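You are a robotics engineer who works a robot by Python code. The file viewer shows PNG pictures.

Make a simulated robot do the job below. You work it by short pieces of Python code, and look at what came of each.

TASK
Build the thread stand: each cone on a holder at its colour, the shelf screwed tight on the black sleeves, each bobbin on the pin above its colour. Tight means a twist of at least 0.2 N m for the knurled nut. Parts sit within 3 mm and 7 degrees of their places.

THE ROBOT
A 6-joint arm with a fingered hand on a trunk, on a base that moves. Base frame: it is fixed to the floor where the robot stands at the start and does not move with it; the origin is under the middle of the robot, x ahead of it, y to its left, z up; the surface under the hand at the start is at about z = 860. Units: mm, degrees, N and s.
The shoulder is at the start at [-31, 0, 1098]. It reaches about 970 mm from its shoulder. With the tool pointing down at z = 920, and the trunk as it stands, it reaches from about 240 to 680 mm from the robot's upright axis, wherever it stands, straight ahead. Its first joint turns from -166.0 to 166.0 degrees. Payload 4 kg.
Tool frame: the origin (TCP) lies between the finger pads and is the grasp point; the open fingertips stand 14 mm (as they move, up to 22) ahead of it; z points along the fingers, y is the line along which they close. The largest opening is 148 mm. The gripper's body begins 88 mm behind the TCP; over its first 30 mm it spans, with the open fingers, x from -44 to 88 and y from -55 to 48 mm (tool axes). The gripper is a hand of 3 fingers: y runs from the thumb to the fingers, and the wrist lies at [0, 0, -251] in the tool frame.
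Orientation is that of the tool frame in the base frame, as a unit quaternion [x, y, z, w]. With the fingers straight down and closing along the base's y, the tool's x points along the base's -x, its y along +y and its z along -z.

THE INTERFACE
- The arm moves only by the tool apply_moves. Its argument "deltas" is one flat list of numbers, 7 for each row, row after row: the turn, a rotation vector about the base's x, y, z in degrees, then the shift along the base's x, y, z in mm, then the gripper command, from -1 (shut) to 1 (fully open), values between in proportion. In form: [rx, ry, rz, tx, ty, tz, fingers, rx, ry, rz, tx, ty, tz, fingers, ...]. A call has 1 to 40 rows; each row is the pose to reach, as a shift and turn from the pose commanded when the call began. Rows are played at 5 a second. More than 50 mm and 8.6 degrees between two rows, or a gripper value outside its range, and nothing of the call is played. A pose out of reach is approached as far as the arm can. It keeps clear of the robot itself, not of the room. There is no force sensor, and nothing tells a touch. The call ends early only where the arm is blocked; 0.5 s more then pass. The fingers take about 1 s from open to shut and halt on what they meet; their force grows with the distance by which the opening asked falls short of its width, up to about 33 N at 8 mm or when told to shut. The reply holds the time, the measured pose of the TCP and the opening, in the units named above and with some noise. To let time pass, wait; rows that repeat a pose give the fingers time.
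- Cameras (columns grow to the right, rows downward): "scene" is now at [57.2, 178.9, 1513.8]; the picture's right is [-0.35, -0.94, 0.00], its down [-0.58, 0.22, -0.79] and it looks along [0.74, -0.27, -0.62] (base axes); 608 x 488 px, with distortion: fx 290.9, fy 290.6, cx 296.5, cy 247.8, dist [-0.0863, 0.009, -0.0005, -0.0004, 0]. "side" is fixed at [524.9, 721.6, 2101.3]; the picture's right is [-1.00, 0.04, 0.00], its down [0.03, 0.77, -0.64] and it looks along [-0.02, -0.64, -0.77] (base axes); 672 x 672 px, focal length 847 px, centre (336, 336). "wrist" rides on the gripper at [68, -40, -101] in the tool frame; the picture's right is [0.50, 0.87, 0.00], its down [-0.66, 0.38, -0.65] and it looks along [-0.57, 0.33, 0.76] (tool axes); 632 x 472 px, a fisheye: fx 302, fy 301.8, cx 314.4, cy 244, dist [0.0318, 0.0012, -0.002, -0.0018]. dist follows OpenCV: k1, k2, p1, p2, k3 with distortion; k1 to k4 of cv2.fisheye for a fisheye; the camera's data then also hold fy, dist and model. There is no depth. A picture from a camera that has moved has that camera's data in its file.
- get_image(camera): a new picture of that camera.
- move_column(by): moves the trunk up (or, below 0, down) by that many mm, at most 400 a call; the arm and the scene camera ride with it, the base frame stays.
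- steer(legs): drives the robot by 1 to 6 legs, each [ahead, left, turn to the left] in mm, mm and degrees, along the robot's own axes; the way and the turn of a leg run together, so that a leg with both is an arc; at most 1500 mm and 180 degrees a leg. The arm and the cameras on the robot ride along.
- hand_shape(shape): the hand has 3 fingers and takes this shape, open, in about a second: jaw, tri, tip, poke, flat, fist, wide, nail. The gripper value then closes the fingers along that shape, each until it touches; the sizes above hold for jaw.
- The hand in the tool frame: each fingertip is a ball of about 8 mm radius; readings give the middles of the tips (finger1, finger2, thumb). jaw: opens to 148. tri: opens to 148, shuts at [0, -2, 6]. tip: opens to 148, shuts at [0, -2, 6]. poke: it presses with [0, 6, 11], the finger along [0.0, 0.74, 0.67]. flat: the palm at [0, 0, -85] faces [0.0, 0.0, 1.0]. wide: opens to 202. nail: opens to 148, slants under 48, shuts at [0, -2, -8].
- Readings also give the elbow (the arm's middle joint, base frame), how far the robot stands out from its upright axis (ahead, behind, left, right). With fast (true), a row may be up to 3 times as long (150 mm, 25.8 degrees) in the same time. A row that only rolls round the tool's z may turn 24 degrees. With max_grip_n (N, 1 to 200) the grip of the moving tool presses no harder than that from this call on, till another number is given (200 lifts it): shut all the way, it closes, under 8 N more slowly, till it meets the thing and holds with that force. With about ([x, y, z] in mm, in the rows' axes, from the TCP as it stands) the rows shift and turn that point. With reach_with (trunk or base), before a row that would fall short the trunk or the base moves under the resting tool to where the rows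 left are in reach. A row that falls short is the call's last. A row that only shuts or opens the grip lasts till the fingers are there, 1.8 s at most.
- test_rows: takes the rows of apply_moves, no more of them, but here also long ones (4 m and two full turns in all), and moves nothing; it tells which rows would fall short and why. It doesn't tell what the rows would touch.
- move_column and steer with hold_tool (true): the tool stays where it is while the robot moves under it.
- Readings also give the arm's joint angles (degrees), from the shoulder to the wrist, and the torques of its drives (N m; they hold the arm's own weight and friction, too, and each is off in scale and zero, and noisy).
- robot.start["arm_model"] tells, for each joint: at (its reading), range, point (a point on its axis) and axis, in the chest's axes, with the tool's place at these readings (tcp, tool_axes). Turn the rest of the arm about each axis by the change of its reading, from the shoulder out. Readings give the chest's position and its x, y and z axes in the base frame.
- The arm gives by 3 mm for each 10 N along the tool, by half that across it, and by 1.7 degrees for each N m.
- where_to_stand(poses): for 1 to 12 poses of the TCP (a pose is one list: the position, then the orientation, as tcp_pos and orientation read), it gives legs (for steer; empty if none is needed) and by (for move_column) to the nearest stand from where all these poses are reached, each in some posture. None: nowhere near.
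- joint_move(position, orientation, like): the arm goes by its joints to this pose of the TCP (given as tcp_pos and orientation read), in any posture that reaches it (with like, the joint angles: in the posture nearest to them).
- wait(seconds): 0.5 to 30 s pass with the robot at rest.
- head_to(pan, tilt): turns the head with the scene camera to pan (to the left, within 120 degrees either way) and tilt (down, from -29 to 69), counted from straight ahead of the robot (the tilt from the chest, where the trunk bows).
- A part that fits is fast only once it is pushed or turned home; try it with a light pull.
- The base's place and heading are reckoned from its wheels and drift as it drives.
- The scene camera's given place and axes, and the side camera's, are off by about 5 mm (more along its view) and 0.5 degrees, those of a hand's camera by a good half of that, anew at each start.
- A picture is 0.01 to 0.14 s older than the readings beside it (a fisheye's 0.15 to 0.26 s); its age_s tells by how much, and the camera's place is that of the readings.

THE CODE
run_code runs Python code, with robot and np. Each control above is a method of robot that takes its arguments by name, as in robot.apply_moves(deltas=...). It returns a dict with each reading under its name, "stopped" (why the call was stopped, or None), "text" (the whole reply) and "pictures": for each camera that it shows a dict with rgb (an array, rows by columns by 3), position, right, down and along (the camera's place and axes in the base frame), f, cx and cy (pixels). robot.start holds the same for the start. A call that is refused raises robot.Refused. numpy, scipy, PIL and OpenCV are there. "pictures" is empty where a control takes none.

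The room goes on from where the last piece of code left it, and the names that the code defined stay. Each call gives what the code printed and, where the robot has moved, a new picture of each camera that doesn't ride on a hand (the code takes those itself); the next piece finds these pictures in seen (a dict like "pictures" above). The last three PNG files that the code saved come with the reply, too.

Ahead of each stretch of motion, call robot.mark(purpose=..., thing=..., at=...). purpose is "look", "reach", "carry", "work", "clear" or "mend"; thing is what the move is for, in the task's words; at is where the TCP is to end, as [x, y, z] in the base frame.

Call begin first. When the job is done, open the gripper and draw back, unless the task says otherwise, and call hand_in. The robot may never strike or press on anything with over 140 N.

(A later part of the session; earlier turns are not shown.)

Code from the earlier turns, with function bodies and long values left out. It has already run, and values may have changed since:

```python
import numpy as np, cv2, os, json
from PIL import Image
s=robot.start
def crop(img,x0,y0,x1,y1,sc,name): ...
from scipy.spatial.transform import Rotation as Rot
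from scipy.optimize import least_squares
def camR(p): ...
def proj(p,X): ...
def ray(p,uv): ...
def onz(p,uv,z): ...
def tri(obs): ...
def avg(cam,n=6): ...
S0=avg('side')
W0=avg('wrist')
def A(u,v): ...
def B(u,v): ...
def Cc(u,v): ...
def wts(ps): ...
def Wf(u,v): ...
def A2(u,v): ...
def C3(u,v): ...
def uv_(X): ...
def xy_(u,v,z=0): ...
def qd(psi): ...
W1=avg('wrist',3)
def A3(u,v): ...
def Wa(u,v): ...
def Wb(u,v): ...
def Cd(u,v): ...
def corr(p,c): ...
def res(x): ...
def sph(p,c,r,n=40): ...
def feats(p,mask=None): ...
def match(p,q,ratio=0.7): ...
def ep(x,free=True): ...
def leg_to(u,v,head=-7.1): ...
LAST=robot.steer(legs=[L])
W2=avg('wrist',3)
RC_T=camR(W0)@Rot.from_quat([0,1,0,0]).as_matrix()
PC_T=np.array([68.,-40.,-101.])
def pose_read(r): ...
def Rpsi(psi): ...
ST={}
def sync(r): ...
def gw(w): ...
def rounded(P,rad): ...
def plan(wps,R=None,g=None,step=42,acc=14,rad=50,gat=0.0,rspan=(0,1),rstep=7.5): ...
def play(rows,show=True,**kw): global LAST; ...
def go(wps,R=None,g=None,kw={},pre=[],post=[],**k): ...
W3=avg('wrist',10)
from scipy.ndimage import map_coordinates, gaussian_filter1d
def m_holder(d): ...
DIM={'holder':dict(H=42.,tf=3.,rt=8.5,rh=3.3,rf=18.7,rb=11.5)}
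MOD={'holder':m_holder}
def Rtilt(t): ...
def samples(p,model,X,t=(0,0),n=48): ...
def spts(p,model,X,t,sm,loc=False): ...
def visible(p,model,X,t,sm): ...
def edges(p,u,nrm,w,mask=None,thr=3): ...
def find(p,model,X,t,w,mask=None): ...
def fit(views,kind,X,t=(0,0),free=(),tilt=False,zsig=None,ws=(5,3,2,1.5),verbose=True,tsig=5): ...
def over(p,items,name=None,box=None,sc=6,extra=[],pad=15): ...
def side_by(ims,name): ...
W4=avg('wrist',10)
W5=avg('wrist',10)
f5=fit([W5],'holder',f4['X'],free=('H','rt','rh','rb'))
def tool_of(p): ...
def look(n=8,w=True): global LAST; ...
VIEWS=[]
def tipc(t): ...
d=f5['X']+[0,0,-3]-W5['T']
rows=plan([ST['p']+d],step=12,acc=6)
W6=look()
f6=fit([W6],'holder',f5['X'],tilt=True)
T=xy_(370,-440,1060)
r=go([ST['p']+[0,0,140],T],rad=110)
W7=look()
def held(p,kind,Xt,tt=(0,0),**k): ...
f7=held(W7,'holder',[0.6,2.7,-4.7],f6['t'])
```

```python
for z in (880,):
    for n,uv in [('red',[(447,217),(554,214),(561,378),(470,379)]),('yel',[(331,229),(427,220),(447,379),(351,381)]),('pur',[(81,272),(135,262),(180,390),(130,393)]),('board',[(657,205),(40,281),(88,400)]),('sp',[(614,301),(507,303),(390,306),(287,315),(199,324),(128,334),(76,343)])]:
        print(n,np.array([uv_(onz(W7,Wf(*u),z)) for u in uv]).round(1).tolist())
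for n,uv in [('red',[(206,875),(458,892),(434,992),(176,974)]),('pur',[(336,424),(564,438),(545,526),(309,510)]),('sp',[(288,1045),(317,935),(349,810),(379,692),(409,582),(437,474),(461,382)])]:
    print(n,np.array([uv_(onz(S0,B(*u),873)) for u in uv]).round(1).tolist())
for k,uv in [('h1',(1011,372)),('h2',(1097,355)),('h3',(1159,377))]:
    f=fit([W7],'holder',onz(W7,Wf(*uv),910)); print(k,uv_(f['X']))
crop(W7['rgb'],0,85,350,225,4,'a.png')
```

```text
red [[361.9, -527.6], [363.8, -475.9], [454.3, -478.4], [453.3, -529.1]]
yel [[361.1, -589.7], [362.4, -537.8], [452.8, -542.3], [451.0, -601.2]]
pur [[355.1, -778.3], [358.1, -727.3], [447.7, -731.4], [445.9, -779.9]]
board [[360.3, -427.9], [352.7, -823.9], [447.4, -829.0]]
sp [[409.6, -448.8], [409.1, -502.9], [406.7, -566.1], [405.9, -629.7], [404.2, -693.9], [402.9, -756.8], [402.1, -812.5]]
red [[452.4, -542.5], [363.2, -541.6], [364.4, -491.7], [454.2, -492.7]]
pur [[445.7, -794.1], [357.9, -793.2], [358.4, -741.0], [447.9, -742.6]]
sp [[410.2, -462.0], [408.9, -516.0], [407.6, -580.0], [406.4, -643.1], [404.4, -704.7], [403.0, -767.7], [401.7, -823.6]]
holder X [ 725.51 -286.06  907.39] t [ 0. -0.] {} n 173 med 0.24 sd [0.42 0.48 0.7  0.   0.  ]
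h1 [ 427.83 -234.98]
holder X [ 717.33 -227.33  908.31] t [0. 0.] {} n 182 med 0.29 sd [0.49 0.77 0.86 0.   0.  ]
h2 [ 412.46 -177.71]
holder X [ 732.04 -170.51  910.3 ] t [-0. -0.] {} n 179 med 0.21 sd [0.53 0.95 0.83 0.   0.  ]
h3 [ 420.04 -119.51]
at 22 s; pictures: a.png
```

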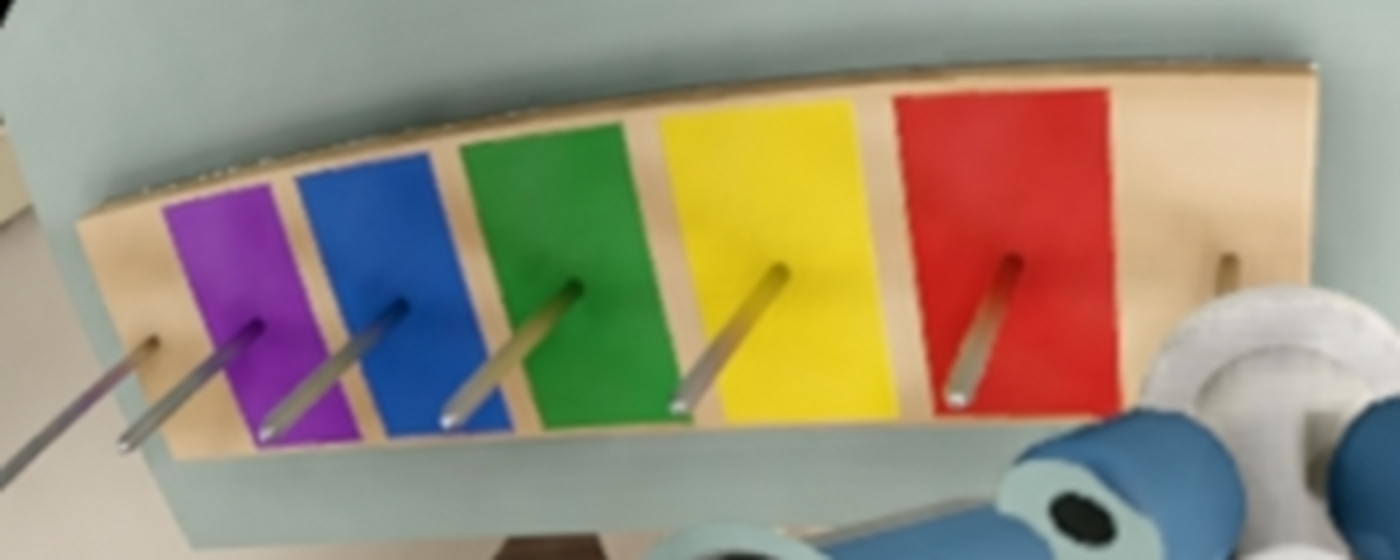

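```python
SD=dict(pitch=63.0,pw=25.5,pa=45.,ao=0.,rs=2.5,hs=68.,L=180.5,rr=3.,hr=125.)
COL=['P','B','G','Y','R']
def Rst(x): return Rot.from_rotvec([x[4],x[5],0],degrees=True).as_matrix()@Rot.from_euler('z',x[3],degrees=True).as_matrix()
def st_w(x,P): return np.atleast_2d(P)@Rst(x).T+x[:3]
def post(d,k):
    if k<5: return (k-2)*d['pitch'],d['rs'],d['hs']
    return (d['L'] if k==5 else -d['L']),d['rr'],d['hr']
def st_samples(posts=range(7)):
    o=[]
    for k in range(5):
        for sg in (-1,1):
            o+=[(0,k,sg,f) for f in np.linspace(-.9,.9,20)]+[(1,k,sg,f) for f in np.linspace(-.85,.85,12)]
    for k in posts:
        for sg in (-1,1): o+=[(2,k,sg,f) for f in np.linspace(.08,.93,14 if k<5 else 24)]
    return np.array(o)
def st_pts(p,x,d,sm):
    R=Rst(x); c=R.T@(np.array(p['position'])-x[:3]); ty,k,sg,f=sm.T; k=k.astype(int)
    PP=np.array([post(d,i) for i in range(7)])[k]; P=np.zeros((len(sm),3)); T=np.zeros((len(sm),3)); N=np.zeros((len(sm),3))
    m=ty==0; P[m,0]=d['ao']+f[m]*d['pa']; P[m,1]=PP[m,0]+sg[m]*d['pw']; T[m,0]=1; N[m,1]=sg[m]
    m=ty==1; P[m,0]=d['ao']+sg[m]*d['pa']; P[m,1]=PP[m,0]+f[m]*d['pw']; T[m,1]=1; N[m,0]=sg[m]
    m=ty==2; a=np.arctan2(c[1]-PP[m,0],c[0])+sg[m]*np.arccos(PP[m,1]/np.hypot(c[0],c[1]-PP[m,0]))
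    P[m]=np.c_[PP[m,1]*np.cos(a),PP[m,0]+PP[m,1]*np.sin(a),f[m]*PP[m,2]]; T[m,2]=1
    return P@R.T+x[:3],T@R.T,N@R.T
def rgb_at(p,u):
    if 'f32' not in p: p['f32']=p['rgb'].astype(np.float32)
    return np.stack([map_coordinates(p['f32'][...,c],[u[:,1],u[:,0]],order=1,mode='nearest') for c in range(3)],-1)
def is_col(c,k):
    r,g,b=c.T
    return np.choose(k,[(b>1.5*g)&(r>1.4*g),(b>2.2*r)&(b>1.4*g),(g>1.6*r)&(g>1.6*b),(r>2.2*b)&(g>2*b)&(g>.7*r),(r>2.2*g)&(r>2.2*b)])
def is_wood(c):
    r,g,b=c.T; return (r>g*1.04)&(g>b*1.06)&(r<b*2.2)&(r>80)
def blob(p,X,r,mask):
    cv2.fillConvexPoly(mask,cv2.convexHull(sph(p,np.array(X,float),r,16).round().astype(np.int32)),1)
def caps(p,A_,B_,r,mask):
    for t in np.linspace(0,1,10): blob(p,A_+(B_-A_)*t,r,mask)
def hand_mask(p,items=()):
    m=np.zeros(p['rgb'].shape[:2],np.uint8); W=lambda v:p['T']+p['Rt'].apply(v)
    for t,ang in zip(p['tips'],(30,150,270)):
        e=np.array([np.cos(np.radians(ang)),np.sin(np.radians(ang)),0]); r=np.hypot(t[0],t[1]); rp=np.interp(r,[8,15,30,38,82],[45,50,58,62,72]); zp=np.interp(r,[8,38,82],[-26,-30,-36])
        caps(p,W(t),W(e*rp+[0,0,zp]),12,m); caps(p,W(e*rp+[0,0,zp]),W(e*30+[0,0,-80]),13,m)
    for f in items:
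        R=Rtilt(f['t']); a=np.linspace(0,2*np.pi,24)
        for z0,z1,r0,r1 in f['mo'][2]:
            P=np.r_[np.c_[(r0+1)*np.cos(a),(r0+1)*np.sin(a),0*a+z0-.5],np.c_[(r1+1)*np.cos(a),(r1+1)*np.sin(a),0*a+z1+.5]]
            cv2.fillConvexPoly(m,cv2.convexHull(proj(p,P@R.T+f['X']).round().astype(np.int32)),1)
    yy,xx=np.mgrid[:m.shape[0],:m.shape[1]]; m[np.hypot(xx-314.4,yy-244)>335]=1
    return m>0
def st_find(p,x,d,w,posts,mask):
    sm=st_samples(posts); P,T,N=st_pts(p,x,d,sm); u=proj(p,P); tg=proj(p,P+T*.1)-u
    nrm=np.c_[-tg[:,1],tg[:,0]]; nrm/=np.linalg.norm(nrm,axis=1)[:,None]
    sgn=np.sign(np.sum((proj(p,P+N*.1)-u)*nrm,1)); sgn[sgn==0]=1; nrm*=sgn[:,None]
    m,ok,b=edges(p,u,nrm,w,mask); pa=sm[:,0]<2
    good=is_col(rgb_at(p,m-nrm*2.2),np.clip(sm[:,1].astype(int),0,4))&is_wood(rgb_at(p,m+nrm*2.0))
    ok&=np.where(pa,good,w<=2)
    return sm[ok],m[ok],nrm[ok],np.where(pa,1,np.clip(b/25,.2,.8))[ok]
def st_fit(views,xs,free=(),posts=range(7),ws=(8,5,3,2,1.5),tsig=.15,verbose=True):
    nv=len(views); d0=dict(SD); z=np.r_[np.concatenate(xs),[d0[k] for k in free]].astype(float)
    def unp(z): d=dict(d0); d.update(zip(free,z[6*nv:])); return z[:6*nv].reshape(nv,6),d
    for w in ws:
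        X,d=unp(z); F=[st_find(p,x,d,w,posts,p.get('smask')) for p,x in zip(views,X)]
        def rs(z):
            X,d=unp(z); return np.concatenate([np.sum((proj(p,st_pts(p,x,d,f[0])[0])-f[1])*f[2],1)*f[3] for p,x,f in zip(views,X,F)])
        def full(z):
            e=rs(z); c=max(.3,w/4); e=np.sign(e)*c*np.sqrt(np.log1p((e/c)**2))
            return np.r_[e/.4,(unp(z)[0][:,4:]/tsig).ravel(),(z[6*nv:]-[d0[k] for k in free])/2]
        so=least_squares(full,z); z=so.x
    X,d=unp(z); e=rs(z); sd=np.sqrt(np.diag(np.linalg.inv(so.jac.T@so.jac)))
    if verbose: print('stand',X,{k:round(float(d[k]),2) for k in free},'n',len(e),'med',round(float(np.median(np.abs(e))),2),'sd',sd[:6])
    return X,d,F
def st_draw(p,x,d=None,posts=range(7)):
    d=d or SD; P=st_pts(p,x,d,st_samples(posts))[0]
    return np.r_[P,st_w(x,[[0,post(d,k)[0],post(d,k)[2]] for k in posts])]
W7['smask']=hand_mask(W7,[f7])
xs=np.r_[xy_(406,-630,881),-7.1-1.2,0,0]
X,d,F=st_fit([W7],[xs],free=('pw','pa','ao','rs','L'),tsig=1)
im=over(W7,[],'a.png',box=(0,85,350,225),sc=4,extra=st_draw(W7,X[0],d))
v=W7['rgb'].copy(); v[W7['smask']]=v[W7['smask']]//2; Image.fromarray(v).save('b.png')
```

```text
stand [[ 654.47 -674.87  879.17   -8.6    -0.11    0.01]] {'pw': 26.05, 'pa': 45.15, 'ao': -0.3, 'rs': 3.08, 'L': 180.73} n 423 med 0.09 sd [0.12 0.14 0.25 0.03 0.08 0.13]
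at 22 s; pictures: a.png, b.png
```

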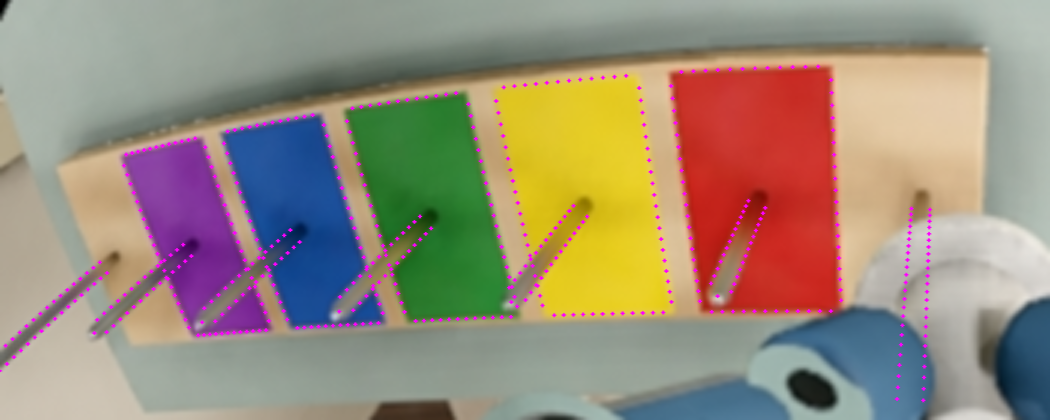

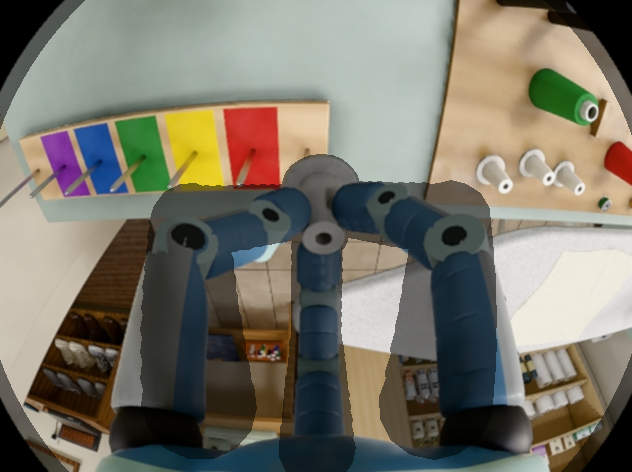

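```python
SD.update(d); SD['ao']=0.; SX=X[0].copy()
def hand_mask(p,items=()):
    m=np.zeros(p['rgb'].shape[:2],np.uint8); W=lambda v:p['T']+p['Rt'].apply(v)
    for t,ang in zip(p['tips'],(30,150,270)):
        e=np.array([np.cos(np.radians(ang)),np.sin(np.radians(ang)),0]); r=np.hypot(t[0],t[1]); rp=np.interp(r,[8,15,30,38,82],[50,55,62,66,76]); zp=np.interp(r,[8,38,82],[-26,-30,-36])
        caps(p,W(t),W(e*rp+[0,0,zp]),11.5,m); caps(p,W(e*rp+[0,0,zp]),W(e*36+[0,0,-80]),12,m)
    for f in items:
        R=Rtilt(f['t']); a=np.linspace(0,2*np.pi,24)
        for z0,z1,r0,r1 in f['mo'][2]:
            P=np.r_[np.c_[(r0+1)*np.cos(a),(r0+1)*np.sin(a),0*a+z0-.5],np.c_[(r1+1)*np.cos(a),(r1+1)*np.sin(a),0*a+z1+.5]]
            cv2.fillConvexPoly(m,cv2.convexHull(proj(p,P@R.T+f['X']).round().astype(np.int32)),1)
    yy,xx=np.mgrid[:m.shape[0],:m.shape[1]]; m[np.hypot(xx-314.4,yy-244)>335]=1
    return m>0
def walk(v,u=-252,head=-7.1):
    global LAST
    b0=np.array(LAST['robot x, y, heading']); L=leg_to(u,v,head)
    r=robot.steer(legs=[L]); LAST=r; b1=np.array(r['robot x, y, heading'])
    print('leg',L,'t',r['time'],'base',b1,uv_(b1),'stopped',r['stopped'])
    Rz=Rot.from_euler('z',b1[2]-b0[2],degrees=True)
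    ST['p']=Rz.apply(ST['p']-np.r_[b0[:2],0])+np.r_[b1[:2],0]; ST['R']=Rz*ST['R']
    if r['stopped']: print(r['text']); sync(r)
    print('tcp',r['tcp_pos'],'cmd',ST['p'])
    return r
r=walk(-580)
W8=look(); f8=held(W8,'holder',f7['Xt'],f7['t']); W8['smask']=hand_mask(W8,[f8])
print(W8['T'],W8['Rt'].apply([0,0,1]))
over(W8,[f8],'a.png',box=(0,0,632,472),sc=2,extra=st_draw(W8,SX));
```

```text
leg [-15.2, -364.8, -2.6] t 33.2 base [   5.4 -542.    -7.3] [-255.12 -577.96] stopped None
tcp [576.2, -868.3, 1059.2] cmd [ 572.66 -869.46 1060.  ]
holder X [ 577.86 -866.72 1066.87] t [0.51 0.29] {} n 129 med 0.23 sd [0.17 0.04 0.2  0.12 0.18]
 in tool [ 0.86  2.11 -5.44] tips (array([0.1 , 1.56]), np.float64(14.46512844285257), np.float64(5.1000000000000005))
[ 577.15 -868.9  1061.43] [ 0. -0. -1.]
at 34 s; pictures: scene, side, a.png
```

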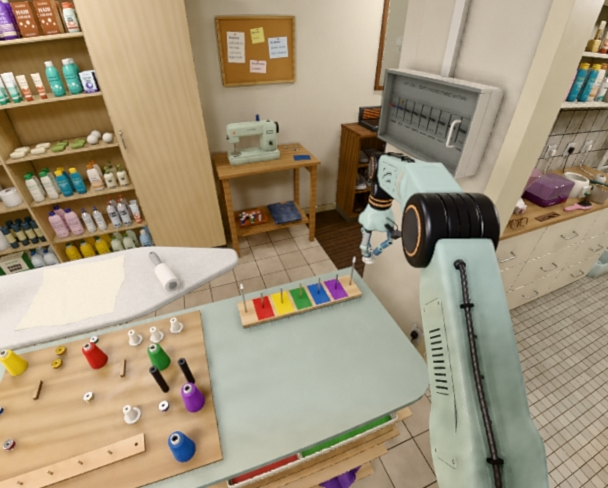

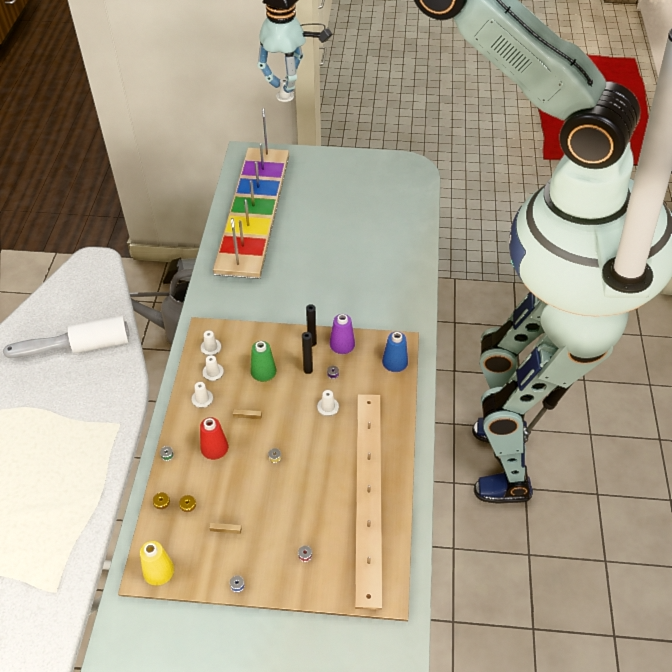

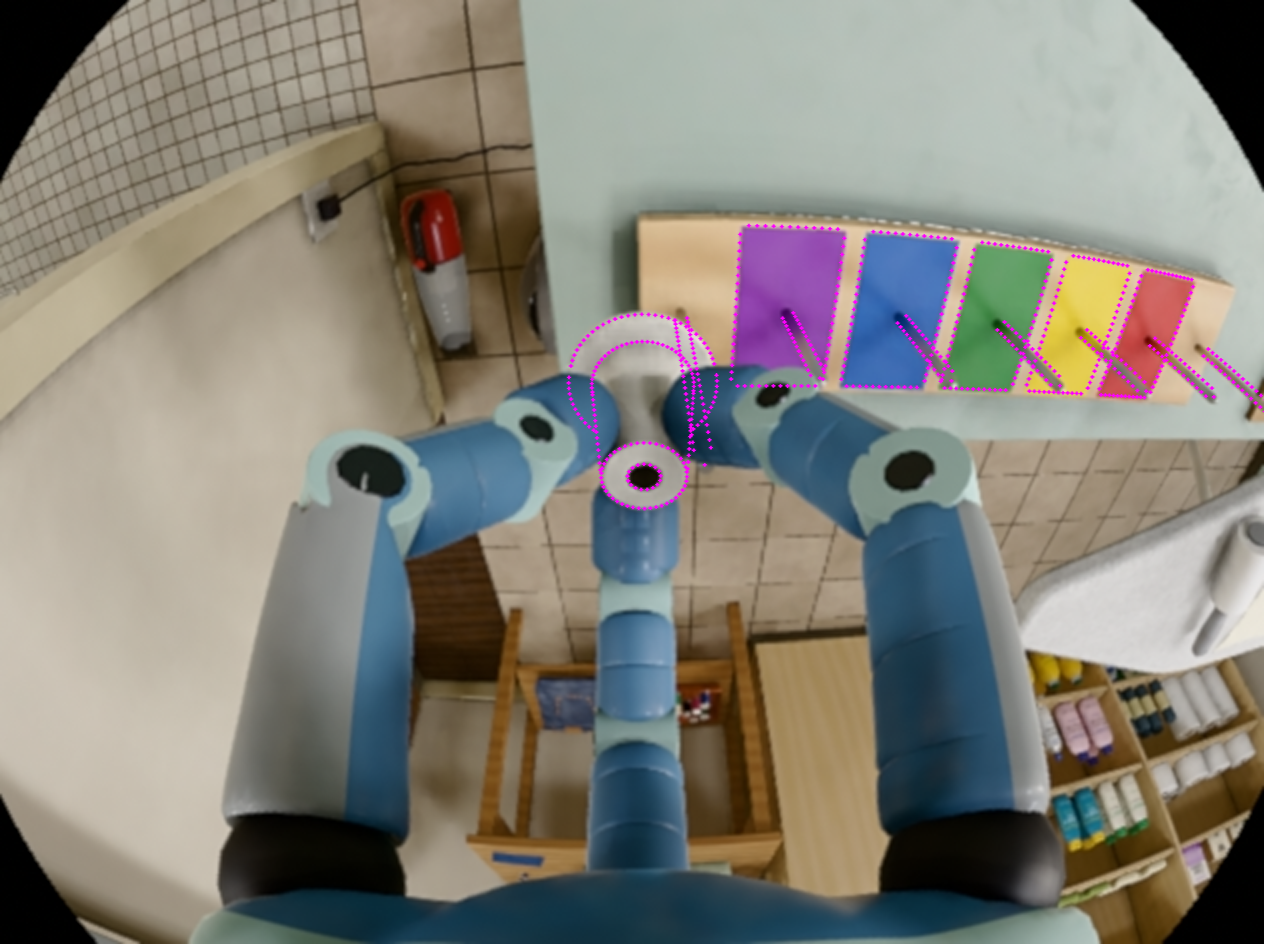

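```python
X,d,F=st_fit([W7,W8],[SX,SX],free=('pw','pa','ao','rs','L','rr'),tsig=1); 
def tip_profile(p,x,k,z0,z1,d=None):
    d=d or SD; b,r_,h=post(d,k); c=Rst(x).T@(np.array(p['position'])-x[:3]); az=np.arctan2(c[1]-b,c[0]); e=np.array([-np.sin(az),np.cos(az),0])
    zz=np.arange(z1,z0,-.125); ww=np.arange(-8,8,.125); P=np.array([0,b,0])+zz[:,None,None]*np.array([0,0,1.])+ww[None,:,None]*e
    u=proj(p,st_w(x,P.reshape(-1,3))); im=np.stack([map_coordinates(p['rgb'][...,c].astype(float),[u[:,1],u[:,0]],order=3,mode='nearest') for c in range(3)],-1).clip(0,255).astype(np.uint8).reshape(len(zz),len(ww),3).copy()
    for z in range(int(np.ceil(z0/5)*5),int(z1),5):
        y=int((z1-z)*8); cv2.line(im,(0,y),(12,y),(255,0,255),1); cv2.putText(im,str(z),(0,y-2),0,.4,(255,0,255))
    return im
side_by([tip_profile(W7,X[0],k,45,85,d) for k in (4,3,2,0)]+[tip_profile(W8,X[1],k,45,85,d) for k in (1,2,4)]+[tip_profile(W2,X[0],5,105,145,d),tip_profile(W2,X[0],6,105,145,d)],'a.png')
for k,uv in ((5,B(253,772)),(6,B(440,110)),(4,B(301,783)),(2,B(366,542))):
    b0={5:B(288,1045),6:B(461,382),4:B(317,935),2:B(379,692)}[k]; X0=onz(S0,b0,872); 
    so=least_squares(lambda h:proj(S0,X0+[0,0,h[0]])[0]-uv,[100]); print(k,so.x,so.fun)
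```

```text
stand [[ 654.46 -674.94  879.05   -8.62   -0.13    0.07]
 [ 655.78 -674.69  878.97   -8.67   -0.1     0.14]] {'pw': 26.12, 'pa': 45.25, 'ao': -0.2, 'rs': 2.97, 'L': 180.62, 'rr': 2.57} n 750 med 0.09 sd [0.1  0.14 0.25 0.03 0.08 0.12]
5 [123.95] [ 0.09 -0.01]
6 [123.51] [-0.05  0.  ]
4 [70.44] [-0.31  0.04]
2 [69.35] [-0.32  0.03]
at 34 s; pictures: a.png
```

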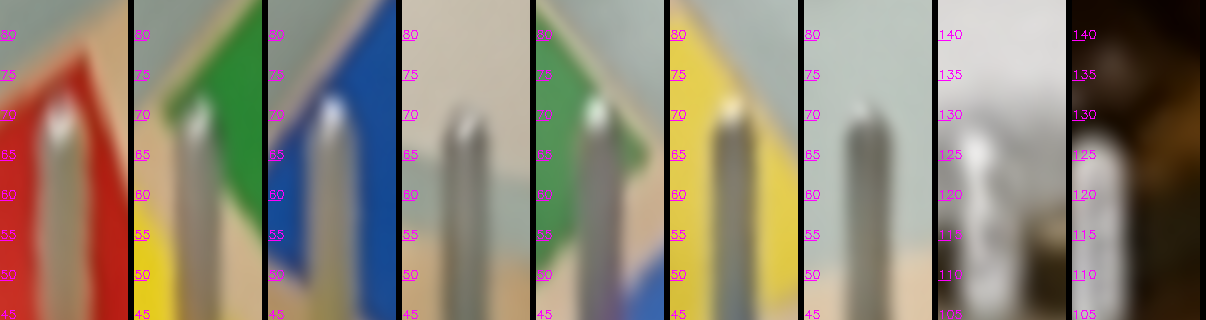

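```python
SD.update(d); SD.update(ao=0.,hs=70.,hr=126.,rs=3.0,rr=3.0); SX=X[1].copy()
def post_w(k,z,x=None): return st_w(SX if x is None else x,[0,post(SD,k)[0],z])[0]
def bottom(f,h=None): return f['X']+Rtilt(f['t'])@np.array([0,0,-(f['d']['H'] if h is None else h)])
PSI=-39.1
def aim(p,f,target,Rnew=None,h=None):
    # commanded TCP position that brings the held part's bottom to target (after turning to Rnew)
    dR=(Rnew*ST['R'].inv()) if Rnew is not None else Rot.identity()
    return ST['p']+(target-(p['T']+dR.apply(bottom(f,h)-p['T'])))
Rn=Rot.from_euler('z',1.3,degrees=True)*ST['R']
T=aim(W8,f8,post_w(0,78),Rn); print(T)
r=go([T+[0,0,62],T],Rn,rad=25,step=25,acc=9,rspan=(0,.6))
def check(kind,fprev,k,posts=range(7),tilt=True,name='a.png',items=(),**kw):
    global SX
    p=look(); f=held(p,kind,fprev['Xt'],fprev['t'],**kw); p['smask']=hand_mask(p,[f]+list(items))
    X,d,F=st_fit([p],[SX],posts=posts,ws=(5,3,2,1.5),tsig=.3); SX=X[0].copy()
    b=bottom(f); R=Rst(SX); e=R.T@(b-post_w(k,0)); ax=R.T@Rtilt(f['t'])[:,2]
    print('bottom rel post (a,b,z)',e,'lean deg (a,b)',np.degrees(ax[:2]))
    over(p,[f],name,box=(160,60,480,290),sc=4,extra=st_draw(p,SX,posts=posts)); return p,f
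W9,f9=check('holder',f8,0)
```

```text
[ 632.02 -802.2   988.64]
t 35.7 tcp [635.5, -800.1, 987.7] cmd [ 632.02 -802.2   988.64] w 15.9 q [0.334, 0.942, -0.002, 0.0] J [15.0, 56.7, 0.0, 47.1, 1.0, 71.8, -73.4] tq [-0.39, -21.97, 0.91, -4.47, -0.08, 0.05, 0.02]
holder X [ 635.78 -797.53  994.59] t [-0.09  1.44] {} n 120 med 0.21 sd [0.17 0.04 0.2  0.11 0.17]
 in tool [ 1.17  1.85 -5.84] tips (array([-0.04,  1.48]), np.float64(14.37955891368288), np.float64(5.1000000000000005))
stand [[ 653.96 -674.55  879.15   -8.71   -0.05    0.15]] {} n 332 med 0.14 sd [0.05 0.04 0.11 0.02 0.06 0.08]
bottom rel post (a,b,z) [-0.48  1.38 77.02] lean deg (a,b) [1.26 0.24]
at 36 s; pictures: scene, side, a.png
```

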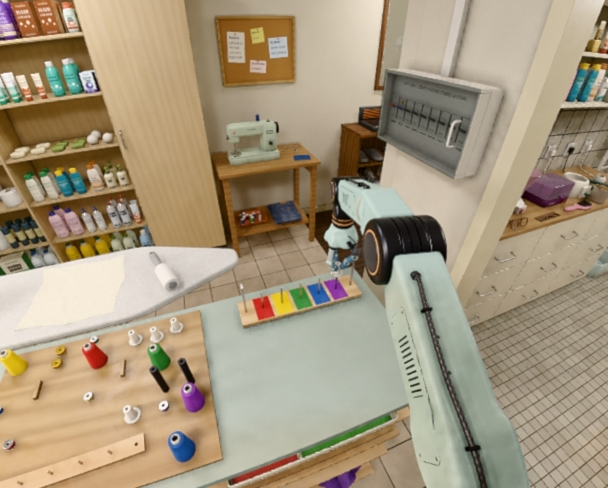

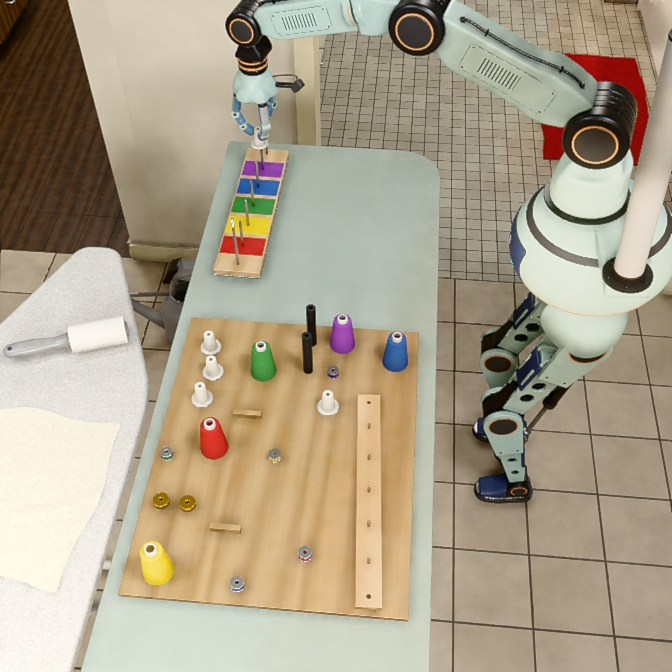

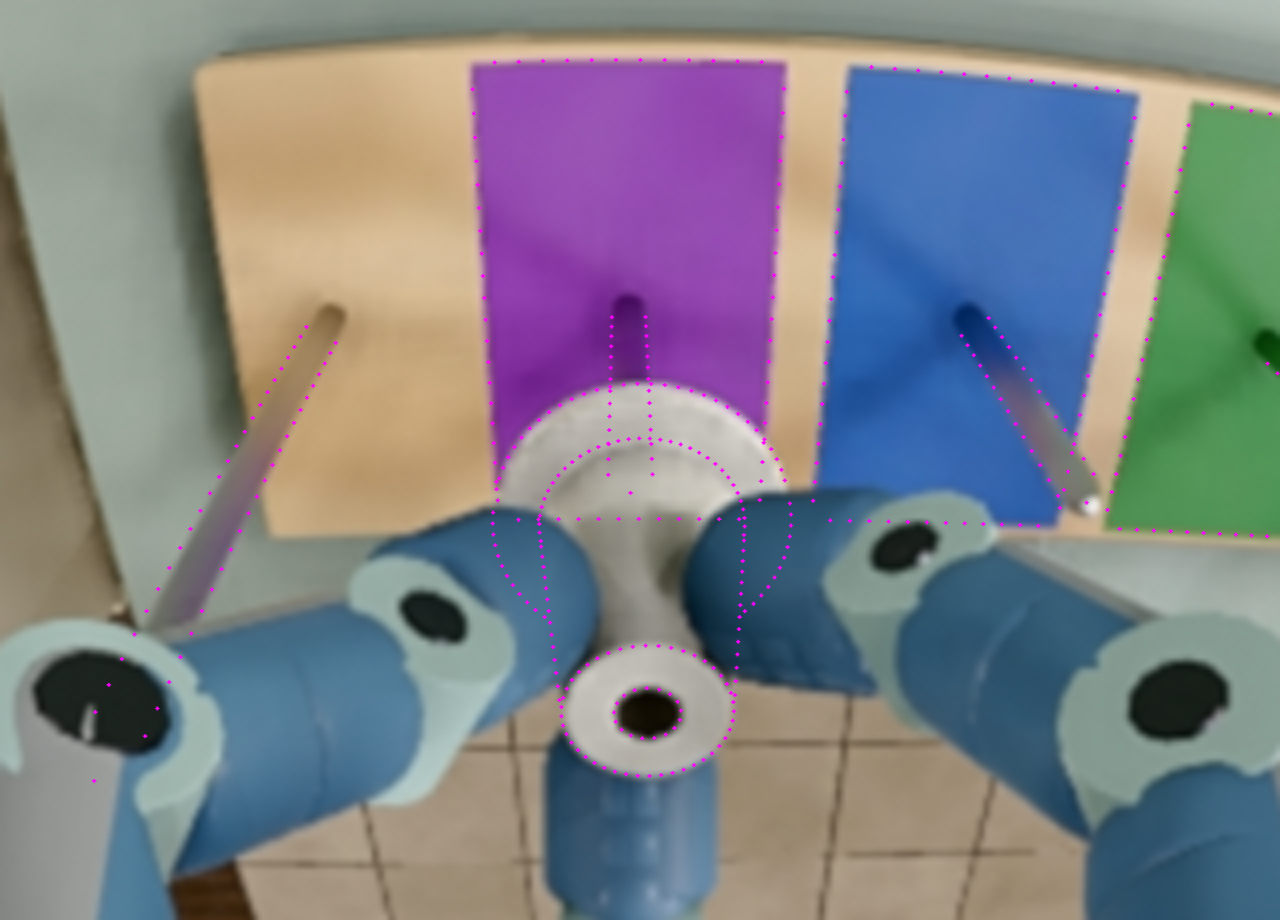

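```python
T=aim(W9,f9,post_w(0,50)); T0=aim(W9,f9,post_w(0,73))
r=go([T0,T],rad=2,step=7,acc=4)
W10,f10=check('holder',f9,0)
```

```text
t 37.9 tcp [633.4, -802.2, 961.8] cmd [ 632.22 -803.66  961.62] w 16.0 q [0.334, 0.942, -0.002, -0.001] J [15.2, 58.2, 0.0, 48.4, 1.1, 69.0, -73.7] tq [1.42, -21.48, 0.89, -5.1, -0.46, -0.38, 0.02]
holder X [ 634.84 -800.09  968.29] t [2.18 2.49] {} n 124 med 0.18 sd [0.17 0.05 0.2  0.11 0.18]
 in tool [ 1.21  1.65 -6.1 ] tips (array([0.28, 1.68]), np.float64(14.580386772691849), np.float64(4.966666666666666))
stand [[ 655.08 -675.01  879.54   -8.74   -0.11    0.07]] {} n 245 med 0.19 sd [0.06 0.04 0.11 0.03 0.06 0.1 ]
bottom rel post (a,b,z) [-2.91  0.39 50.27] lean deg (a,b) [ 2.74 -1.9 ]
at 38 s; pictures: scene, side, a.png
```

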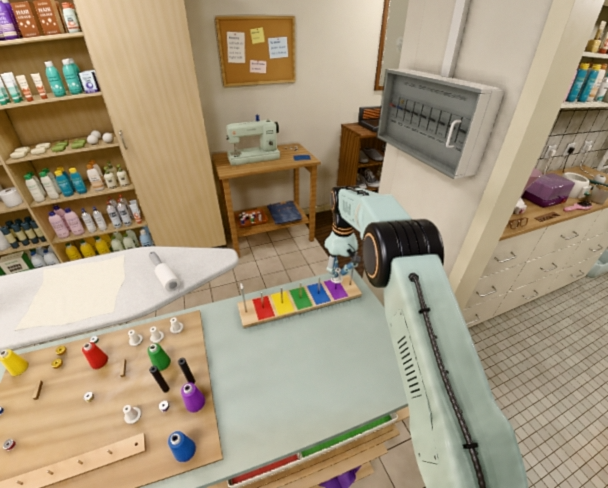

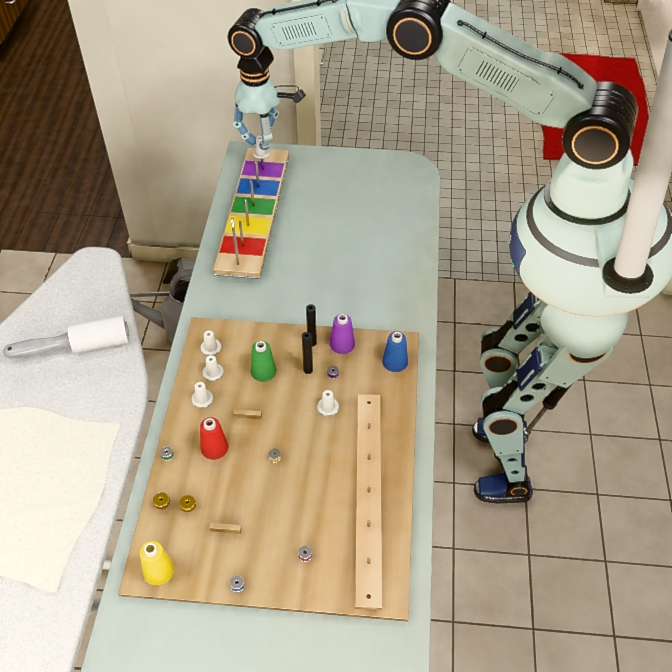

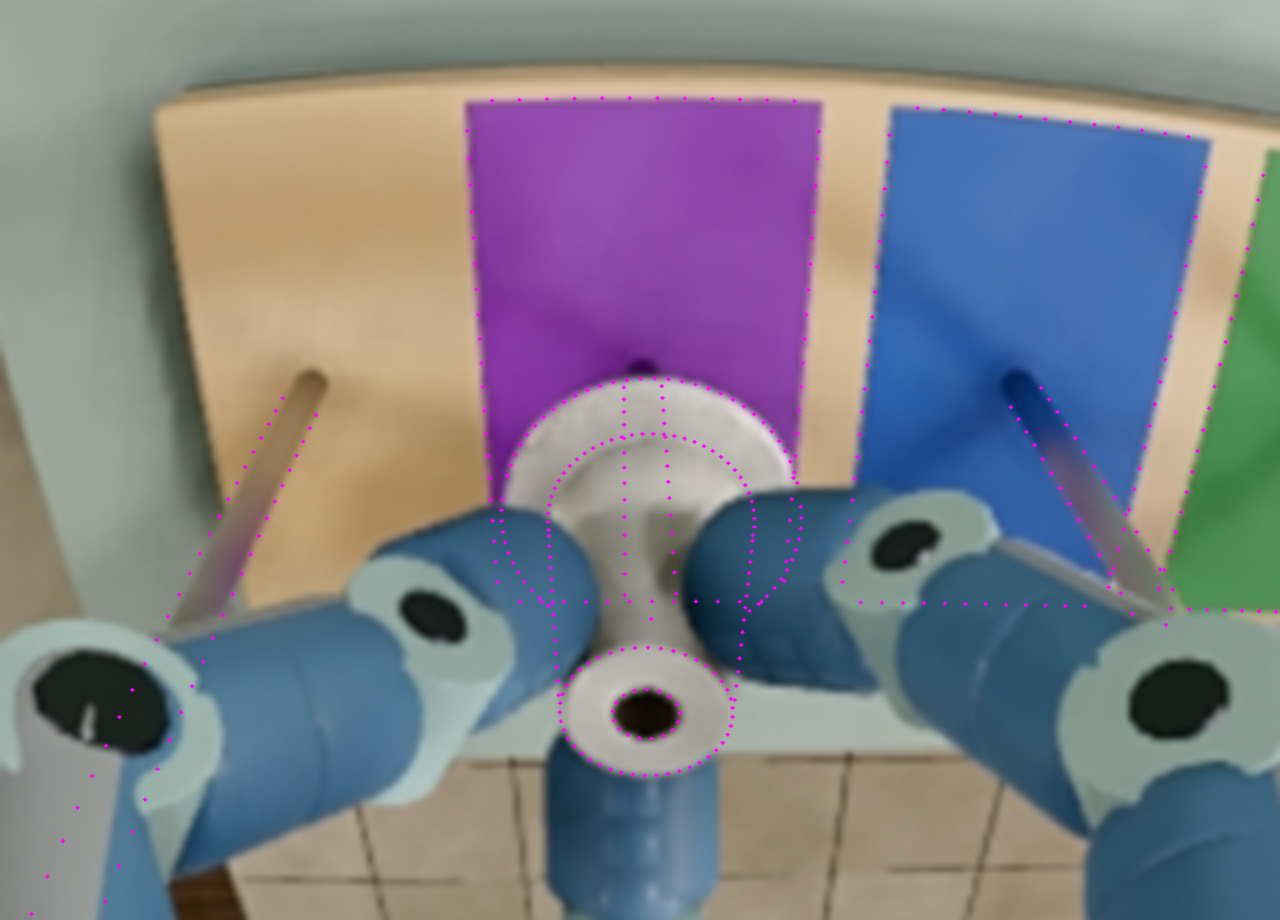

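```python
R=Rst(SX); T1=ST['p']+R@np.array([-0.8,1.0,-6]); T=ST['p']+R@np.array([-0.8,1.0,-45])
r=go([T1,T],rad=2,step=12,acc=5)
W11,f11=check('holder',f10,0)
```

```text
t 40.1 tcp [633.0, -802.6, 916.8] cmd [ 631.52 -802.63  916.61] w 16.0 q [0.334, 0.942, -0.002, 0.0] J [15.0, 61.5, 0.0, 49.3, 1.1, 64.8, -73.6] tq [1.25, -21.22, 0.91, -4.95, -0.24, -0.44, -0.03]
holder X [ 635.44 -798.7   923.19] t [ 0.16 -0.14] {} n 122 med 0.26 sd [0.18 0.04 0.23 0.12 0.17]
 in tool [ 1.44  2.13 -5.55] tips (array([0.07, 1.55]), np.float64(14.448272349584347), np.float64(5.0))
stand [[ 655.32 -674.33  880.1    -8.7    -0.21   -0.  ]] {} n 152 med 0.18 sd [0.07 0.05 0.08 0.04 0.05 0.1 ]
bottom rel post (a,b,z) [-0.76  0.15  4.35] lean deg (a,b) [-0.08 -0.39]
at 41 s; pictures: scene, side, a.png
```

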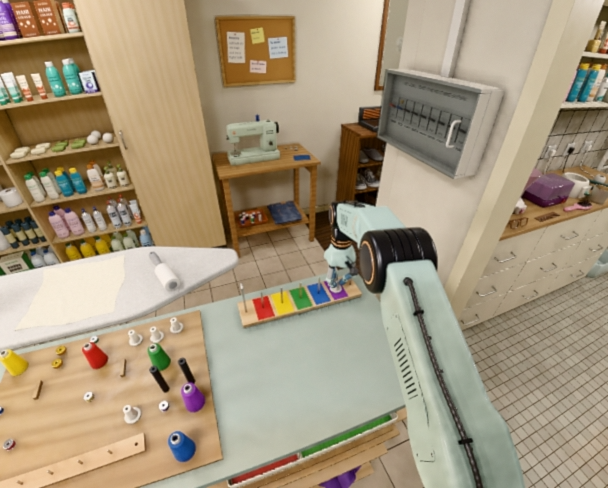

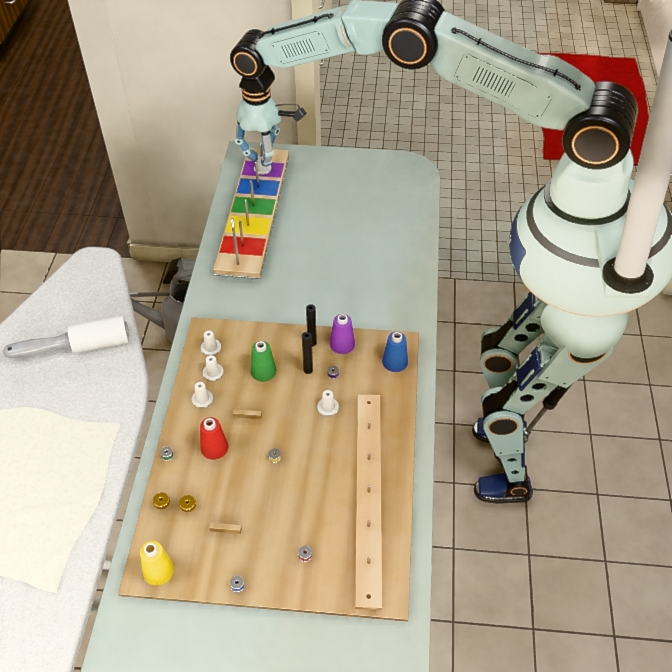

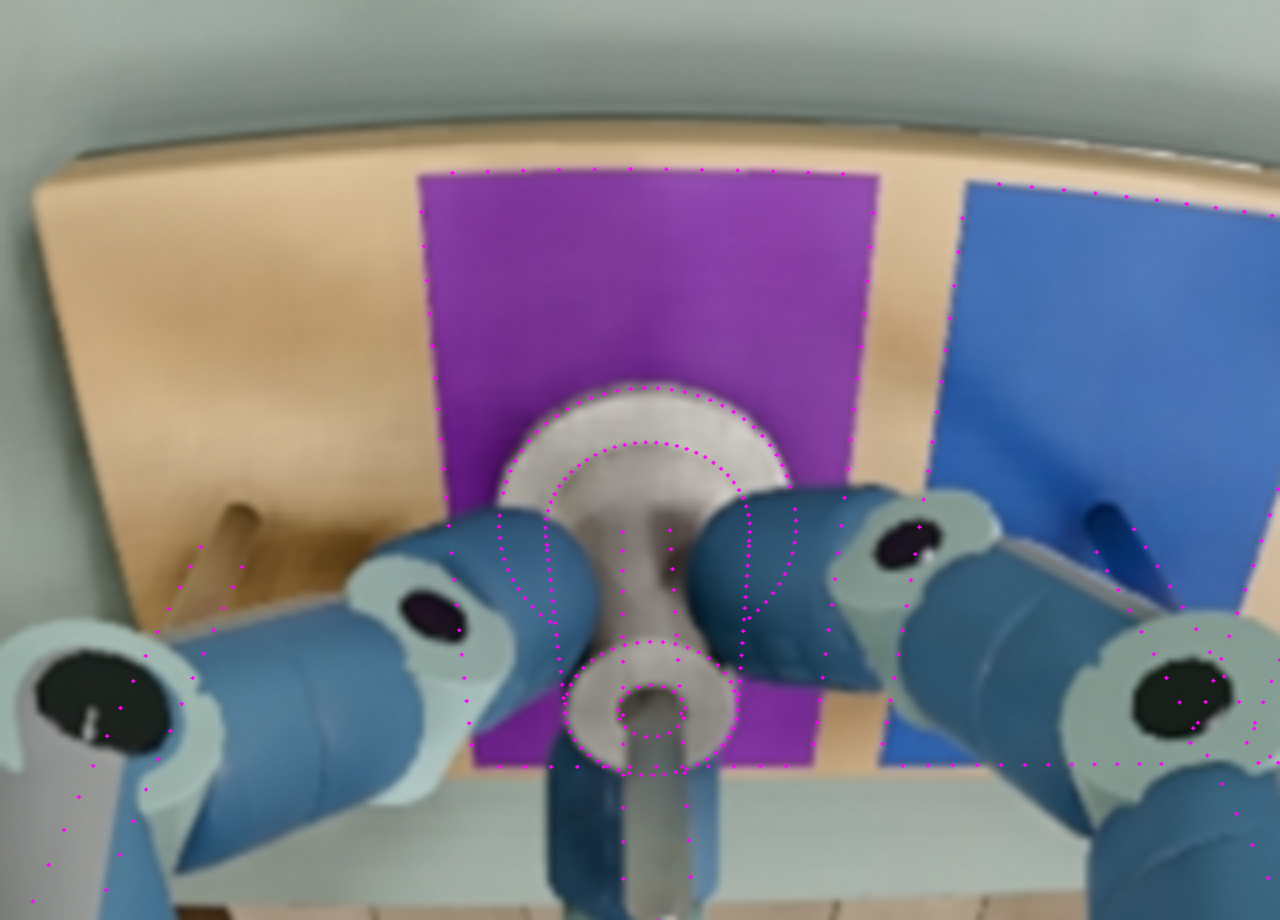

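```python
def setdown(dz,w,up,thing,shift=(0,0,0)):
    rows=plan([ST['p']+[0,0,-dz]+np.array(shift)],step=6,acc=6) if dz else []
    if dz: play(rows,show=False)
    robot.mark(purpose='clear',thing=thing,at=[float(x) for x in ST['p']+[0,0,up]])
    g=gw(w); rows=[np.r_[0,0,0,0,0,0,g]]+plan([ST['p']+[0,0,up]],g=g,step=35,acc=10)
    return play(rows)
r=setdown(3.5,36,112,'holder')
W12=look(); W12['smask']=hand_mask(W12)
X,d,F=st_fit([W12],[SX],ws=(5,3,2,1.5),tsig=.3); SX=X[0].copy()
f=fit([W12],'holder',post_w(0,38.3)); print(Rst(SX).T@(bottom(f)-post_w(0,0)))
over(W12,[f],'a.png',box=(160,60,480,290),sc=4,extra=st_draw(W12,SX));
```

```text
t 43.8 tcp [635.4, -803.0, 1026.2] cmd [ 631.52 -802.63 1025.11] w 37.8 q [0.333, 0.943, -0.002, 0.0] J [15.2, 55.2, 0.0, 43.7, 1.0, 76.6, -73.5] tq [-0.05, -21.01, 0.8, -5.04, -0.09, 0.17, 0.01]
stand [[ 652.89 -673.33  879.68   -8.58   -0.1     0.21]] {} n 414 med 0.15 sd [0.06 0.04 0.13 0.02 0.05 0.08]
holder X [ 633.12 -797.88  925.73] t [-0. -0.] {} n 174 med 0.22 sd [0.15 0.04 0.45 0.   0.  ]
[-0.99 -0.12  7.49]
at 44 s; pictures: scene, side, a.png
```

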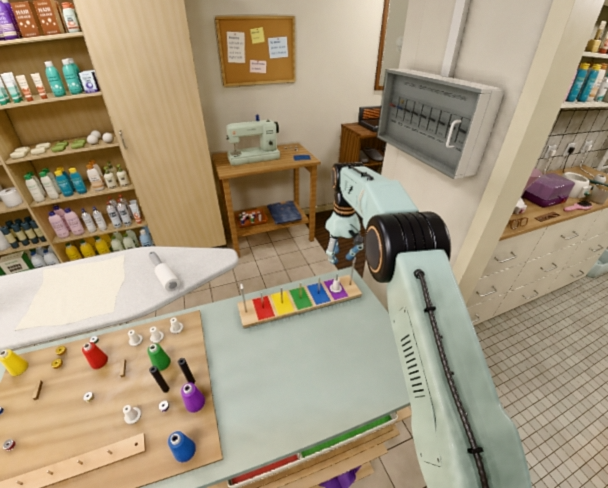

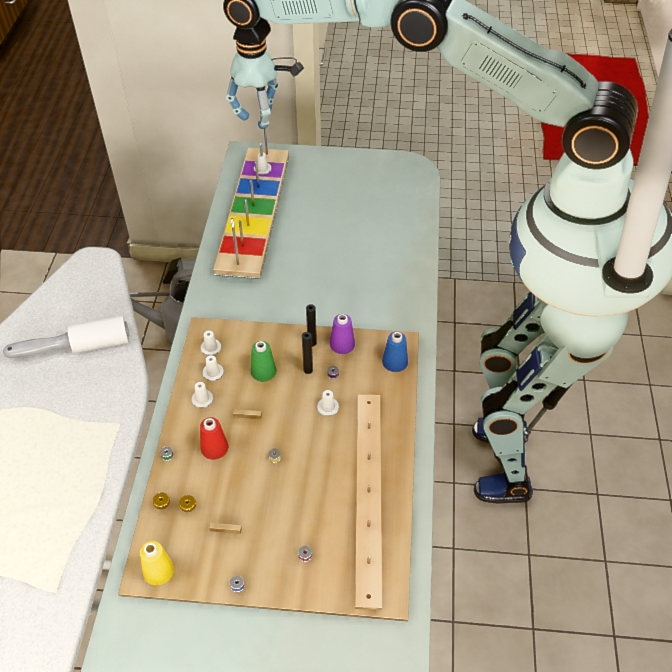

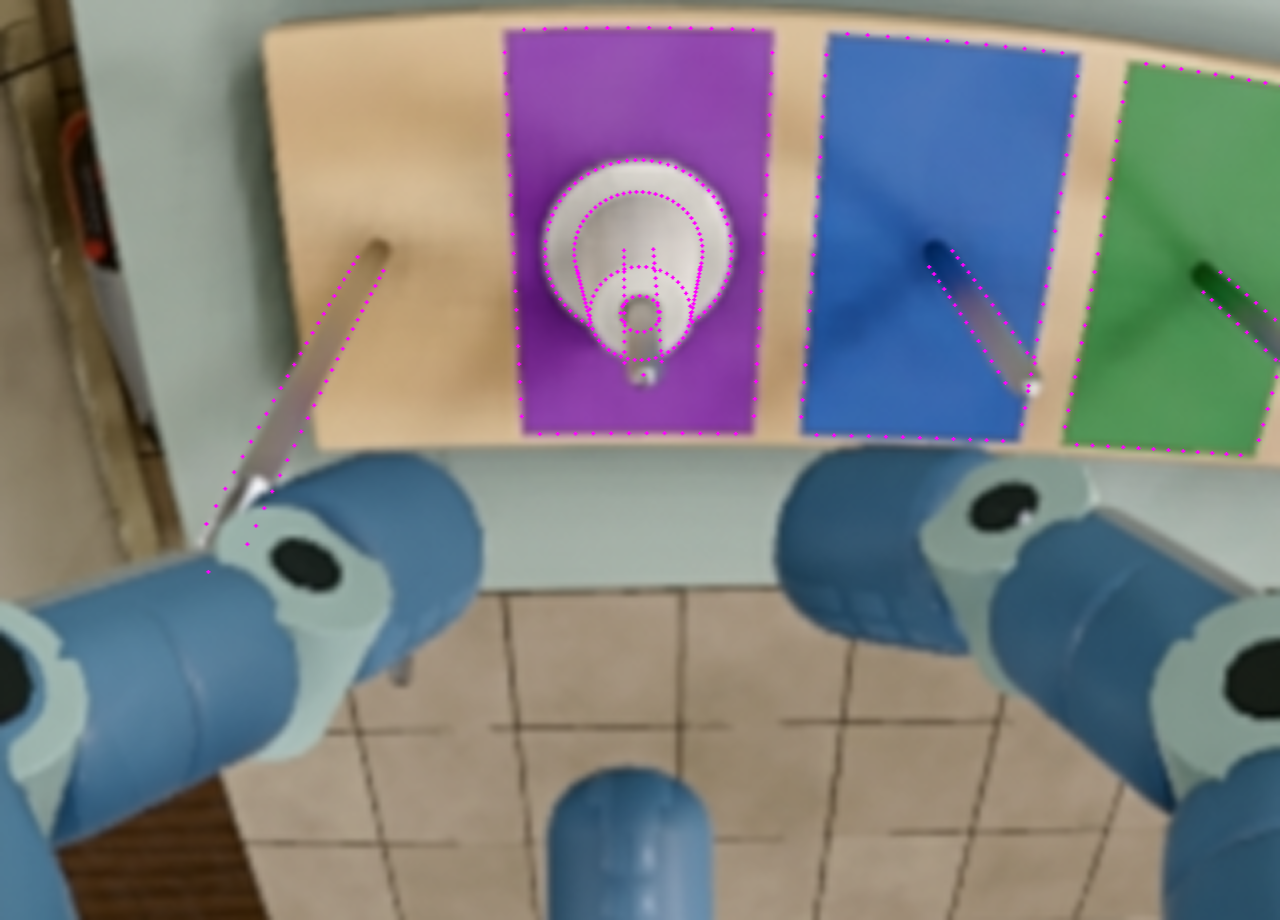

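```python
S2=avg('side',16); C2=avg('scene',10)
xs=np.r_[onz(S0,B(379,692),872),-8.4,0,0]
def fit_on_axis(p,kind,x,k,z0,free=(),ws=(2,1.5,1),scale=True):
    d=dict(DIM[kind]); z=np.r_[z0,1.0,0,0,[d[q] for q in free]]
    def unp(z):
        dd=dict(d); dd.update(zip(free,z[4:])); dd={a:(b*z[1] if a[0]=='r' else b) for a,b in dd.items()}
        return MOD[kind](dd),st_w(x,[z[2],post(SD,k)[0]+z[3],z[0]+dd['H']])[0],x[4:6],dd
    for w in ws:
        mo,X,t,dd=unp(z); f=find(p,mo,X,t,w)
        def full(z):
            mo,X,t,dd=unp(z); e=np.sum((proj(p,spts(p,mo,X,t,f[0])[0])-f[1])*f[2],1)*f[3]; c=.3
            return np.r_[np.sign(e)*c*np.sqrt(np.log1p((e/c)**2))/.3,z[2]/.02,z[3]/.3,(z[1]-1)/(.1 if scale else 1e-4)]
        z=least_squares(full,z).x
    mo,X,t,dd=unp(z); print(kind,'on axis: z,scale,a,b',z.round(3)); return dict(X=X,t=t,d=dd,mo=mo,kind=kind,z=z)
fa=fit_on_axis(W12,'holder',SX,0,4)
Xs,d,F=st_fit([S2],[xs],posts=[],ws=(2,1.5,1),tsig=.3); XS_side=Xs[0]
fb=fit_on_axis(S2,'holder',Xs[0],0,2)
side_by([over(S2,[fb],box=(240,130,295,200),sc=12,extra=st_draw(S2,Xs[0],posts=[])),cv2.resize(S2['rgb'][130:200,240:295],None,fx=12,fy=12,interpolation=cv2.INTER_CUBIC)],'a.png')
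crop(W12['rgb'],280,85,360,165,10,'b.png')
```

```text
holder on axis: z,scale,a,b [ 4.45  1.02  0.   -0.12]
stand [[ 655.   -706.84  856.09   -8.64   -0.38    0.24]] {} n 248 med 0.1 sd [0.29 3.37 2.95 0.07 0.14 0.18]
holder on axis: z,scale,a,b [1.21 1.01 0.   0.03]
Traceback (most recent call last):
  File "code31", line 19, in <module>
    side_by([over(S2,[fb],box=(240,130,295,200),sc=12,extra=st_draw(S2,Xs[0],posts=[])),cv2.resize(S2['rgb'][130:200,240:295],None,fx=12,fy=12,interpolation=cv2.INTER_CUBIC)],'a.png')
                                                            ~~~~~~~^^^^^^^^^^^^^^^^^^^
  File "code24", line 73, in st_draw
    return np.r_[P,st_w(x,[[0,post(d,k)[0],post(d,k)[2]] for k in posts])]
                   ~~~~^^^^^^^^^^^^^^^^^^^^^^^^^^^^^^^^^^^^^^^^^^^^^^^^^^
  File "code24", line 5, in st_w
    def st_w(x,P): return np.atleast_2d(P)@Rst(x).T+x[:3]
                          ~~~~~~~~~~~~~~~~^~~~~~~~~
ValueError: matmul: Input operand 1 has a mismatch in its core dimension 0, with gufunc signature (n?,k),(k,m?)->(n?,m?) (size 3 is different from 0)
at 44 s; pictures: none, as the robot has not moved
```

```python
def st_draw(p,x,d=None,posts=range(7)):
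    d=d or SD; P=st_pts(p,x,d,st_samples(posts))[0]
    return np.r_[P,st_w(x,[[0,post(d,k)[0],post(d,k)[2]] for k in posts])] if len(posts) else P
def big(p,box,sc): x0,y0,x1,y1=box; return cv2.resize(p['rgb'][y0:y1,x0:x1],None,fx=sc,fy=sc,interpolation=cv2.INTER_CUBIC)
side_by([over(S2,[fb],box=(240,130,295,200),sc=12,extra=st_draw(S2,Xs[0],posts=[])),big(S2,(240,130,295,200),12)],'a.png')
side_by([big(W12,(285,88,355,165),9),big(W7,(465,145,530,205),10)],'b.png')
side_by([big(W5,(275,130,355,235),8),big(W5,(0,280,90,350),8)],'c.png')
```

```text
at 44 s; pictures: a.png, b.png, c.png
```

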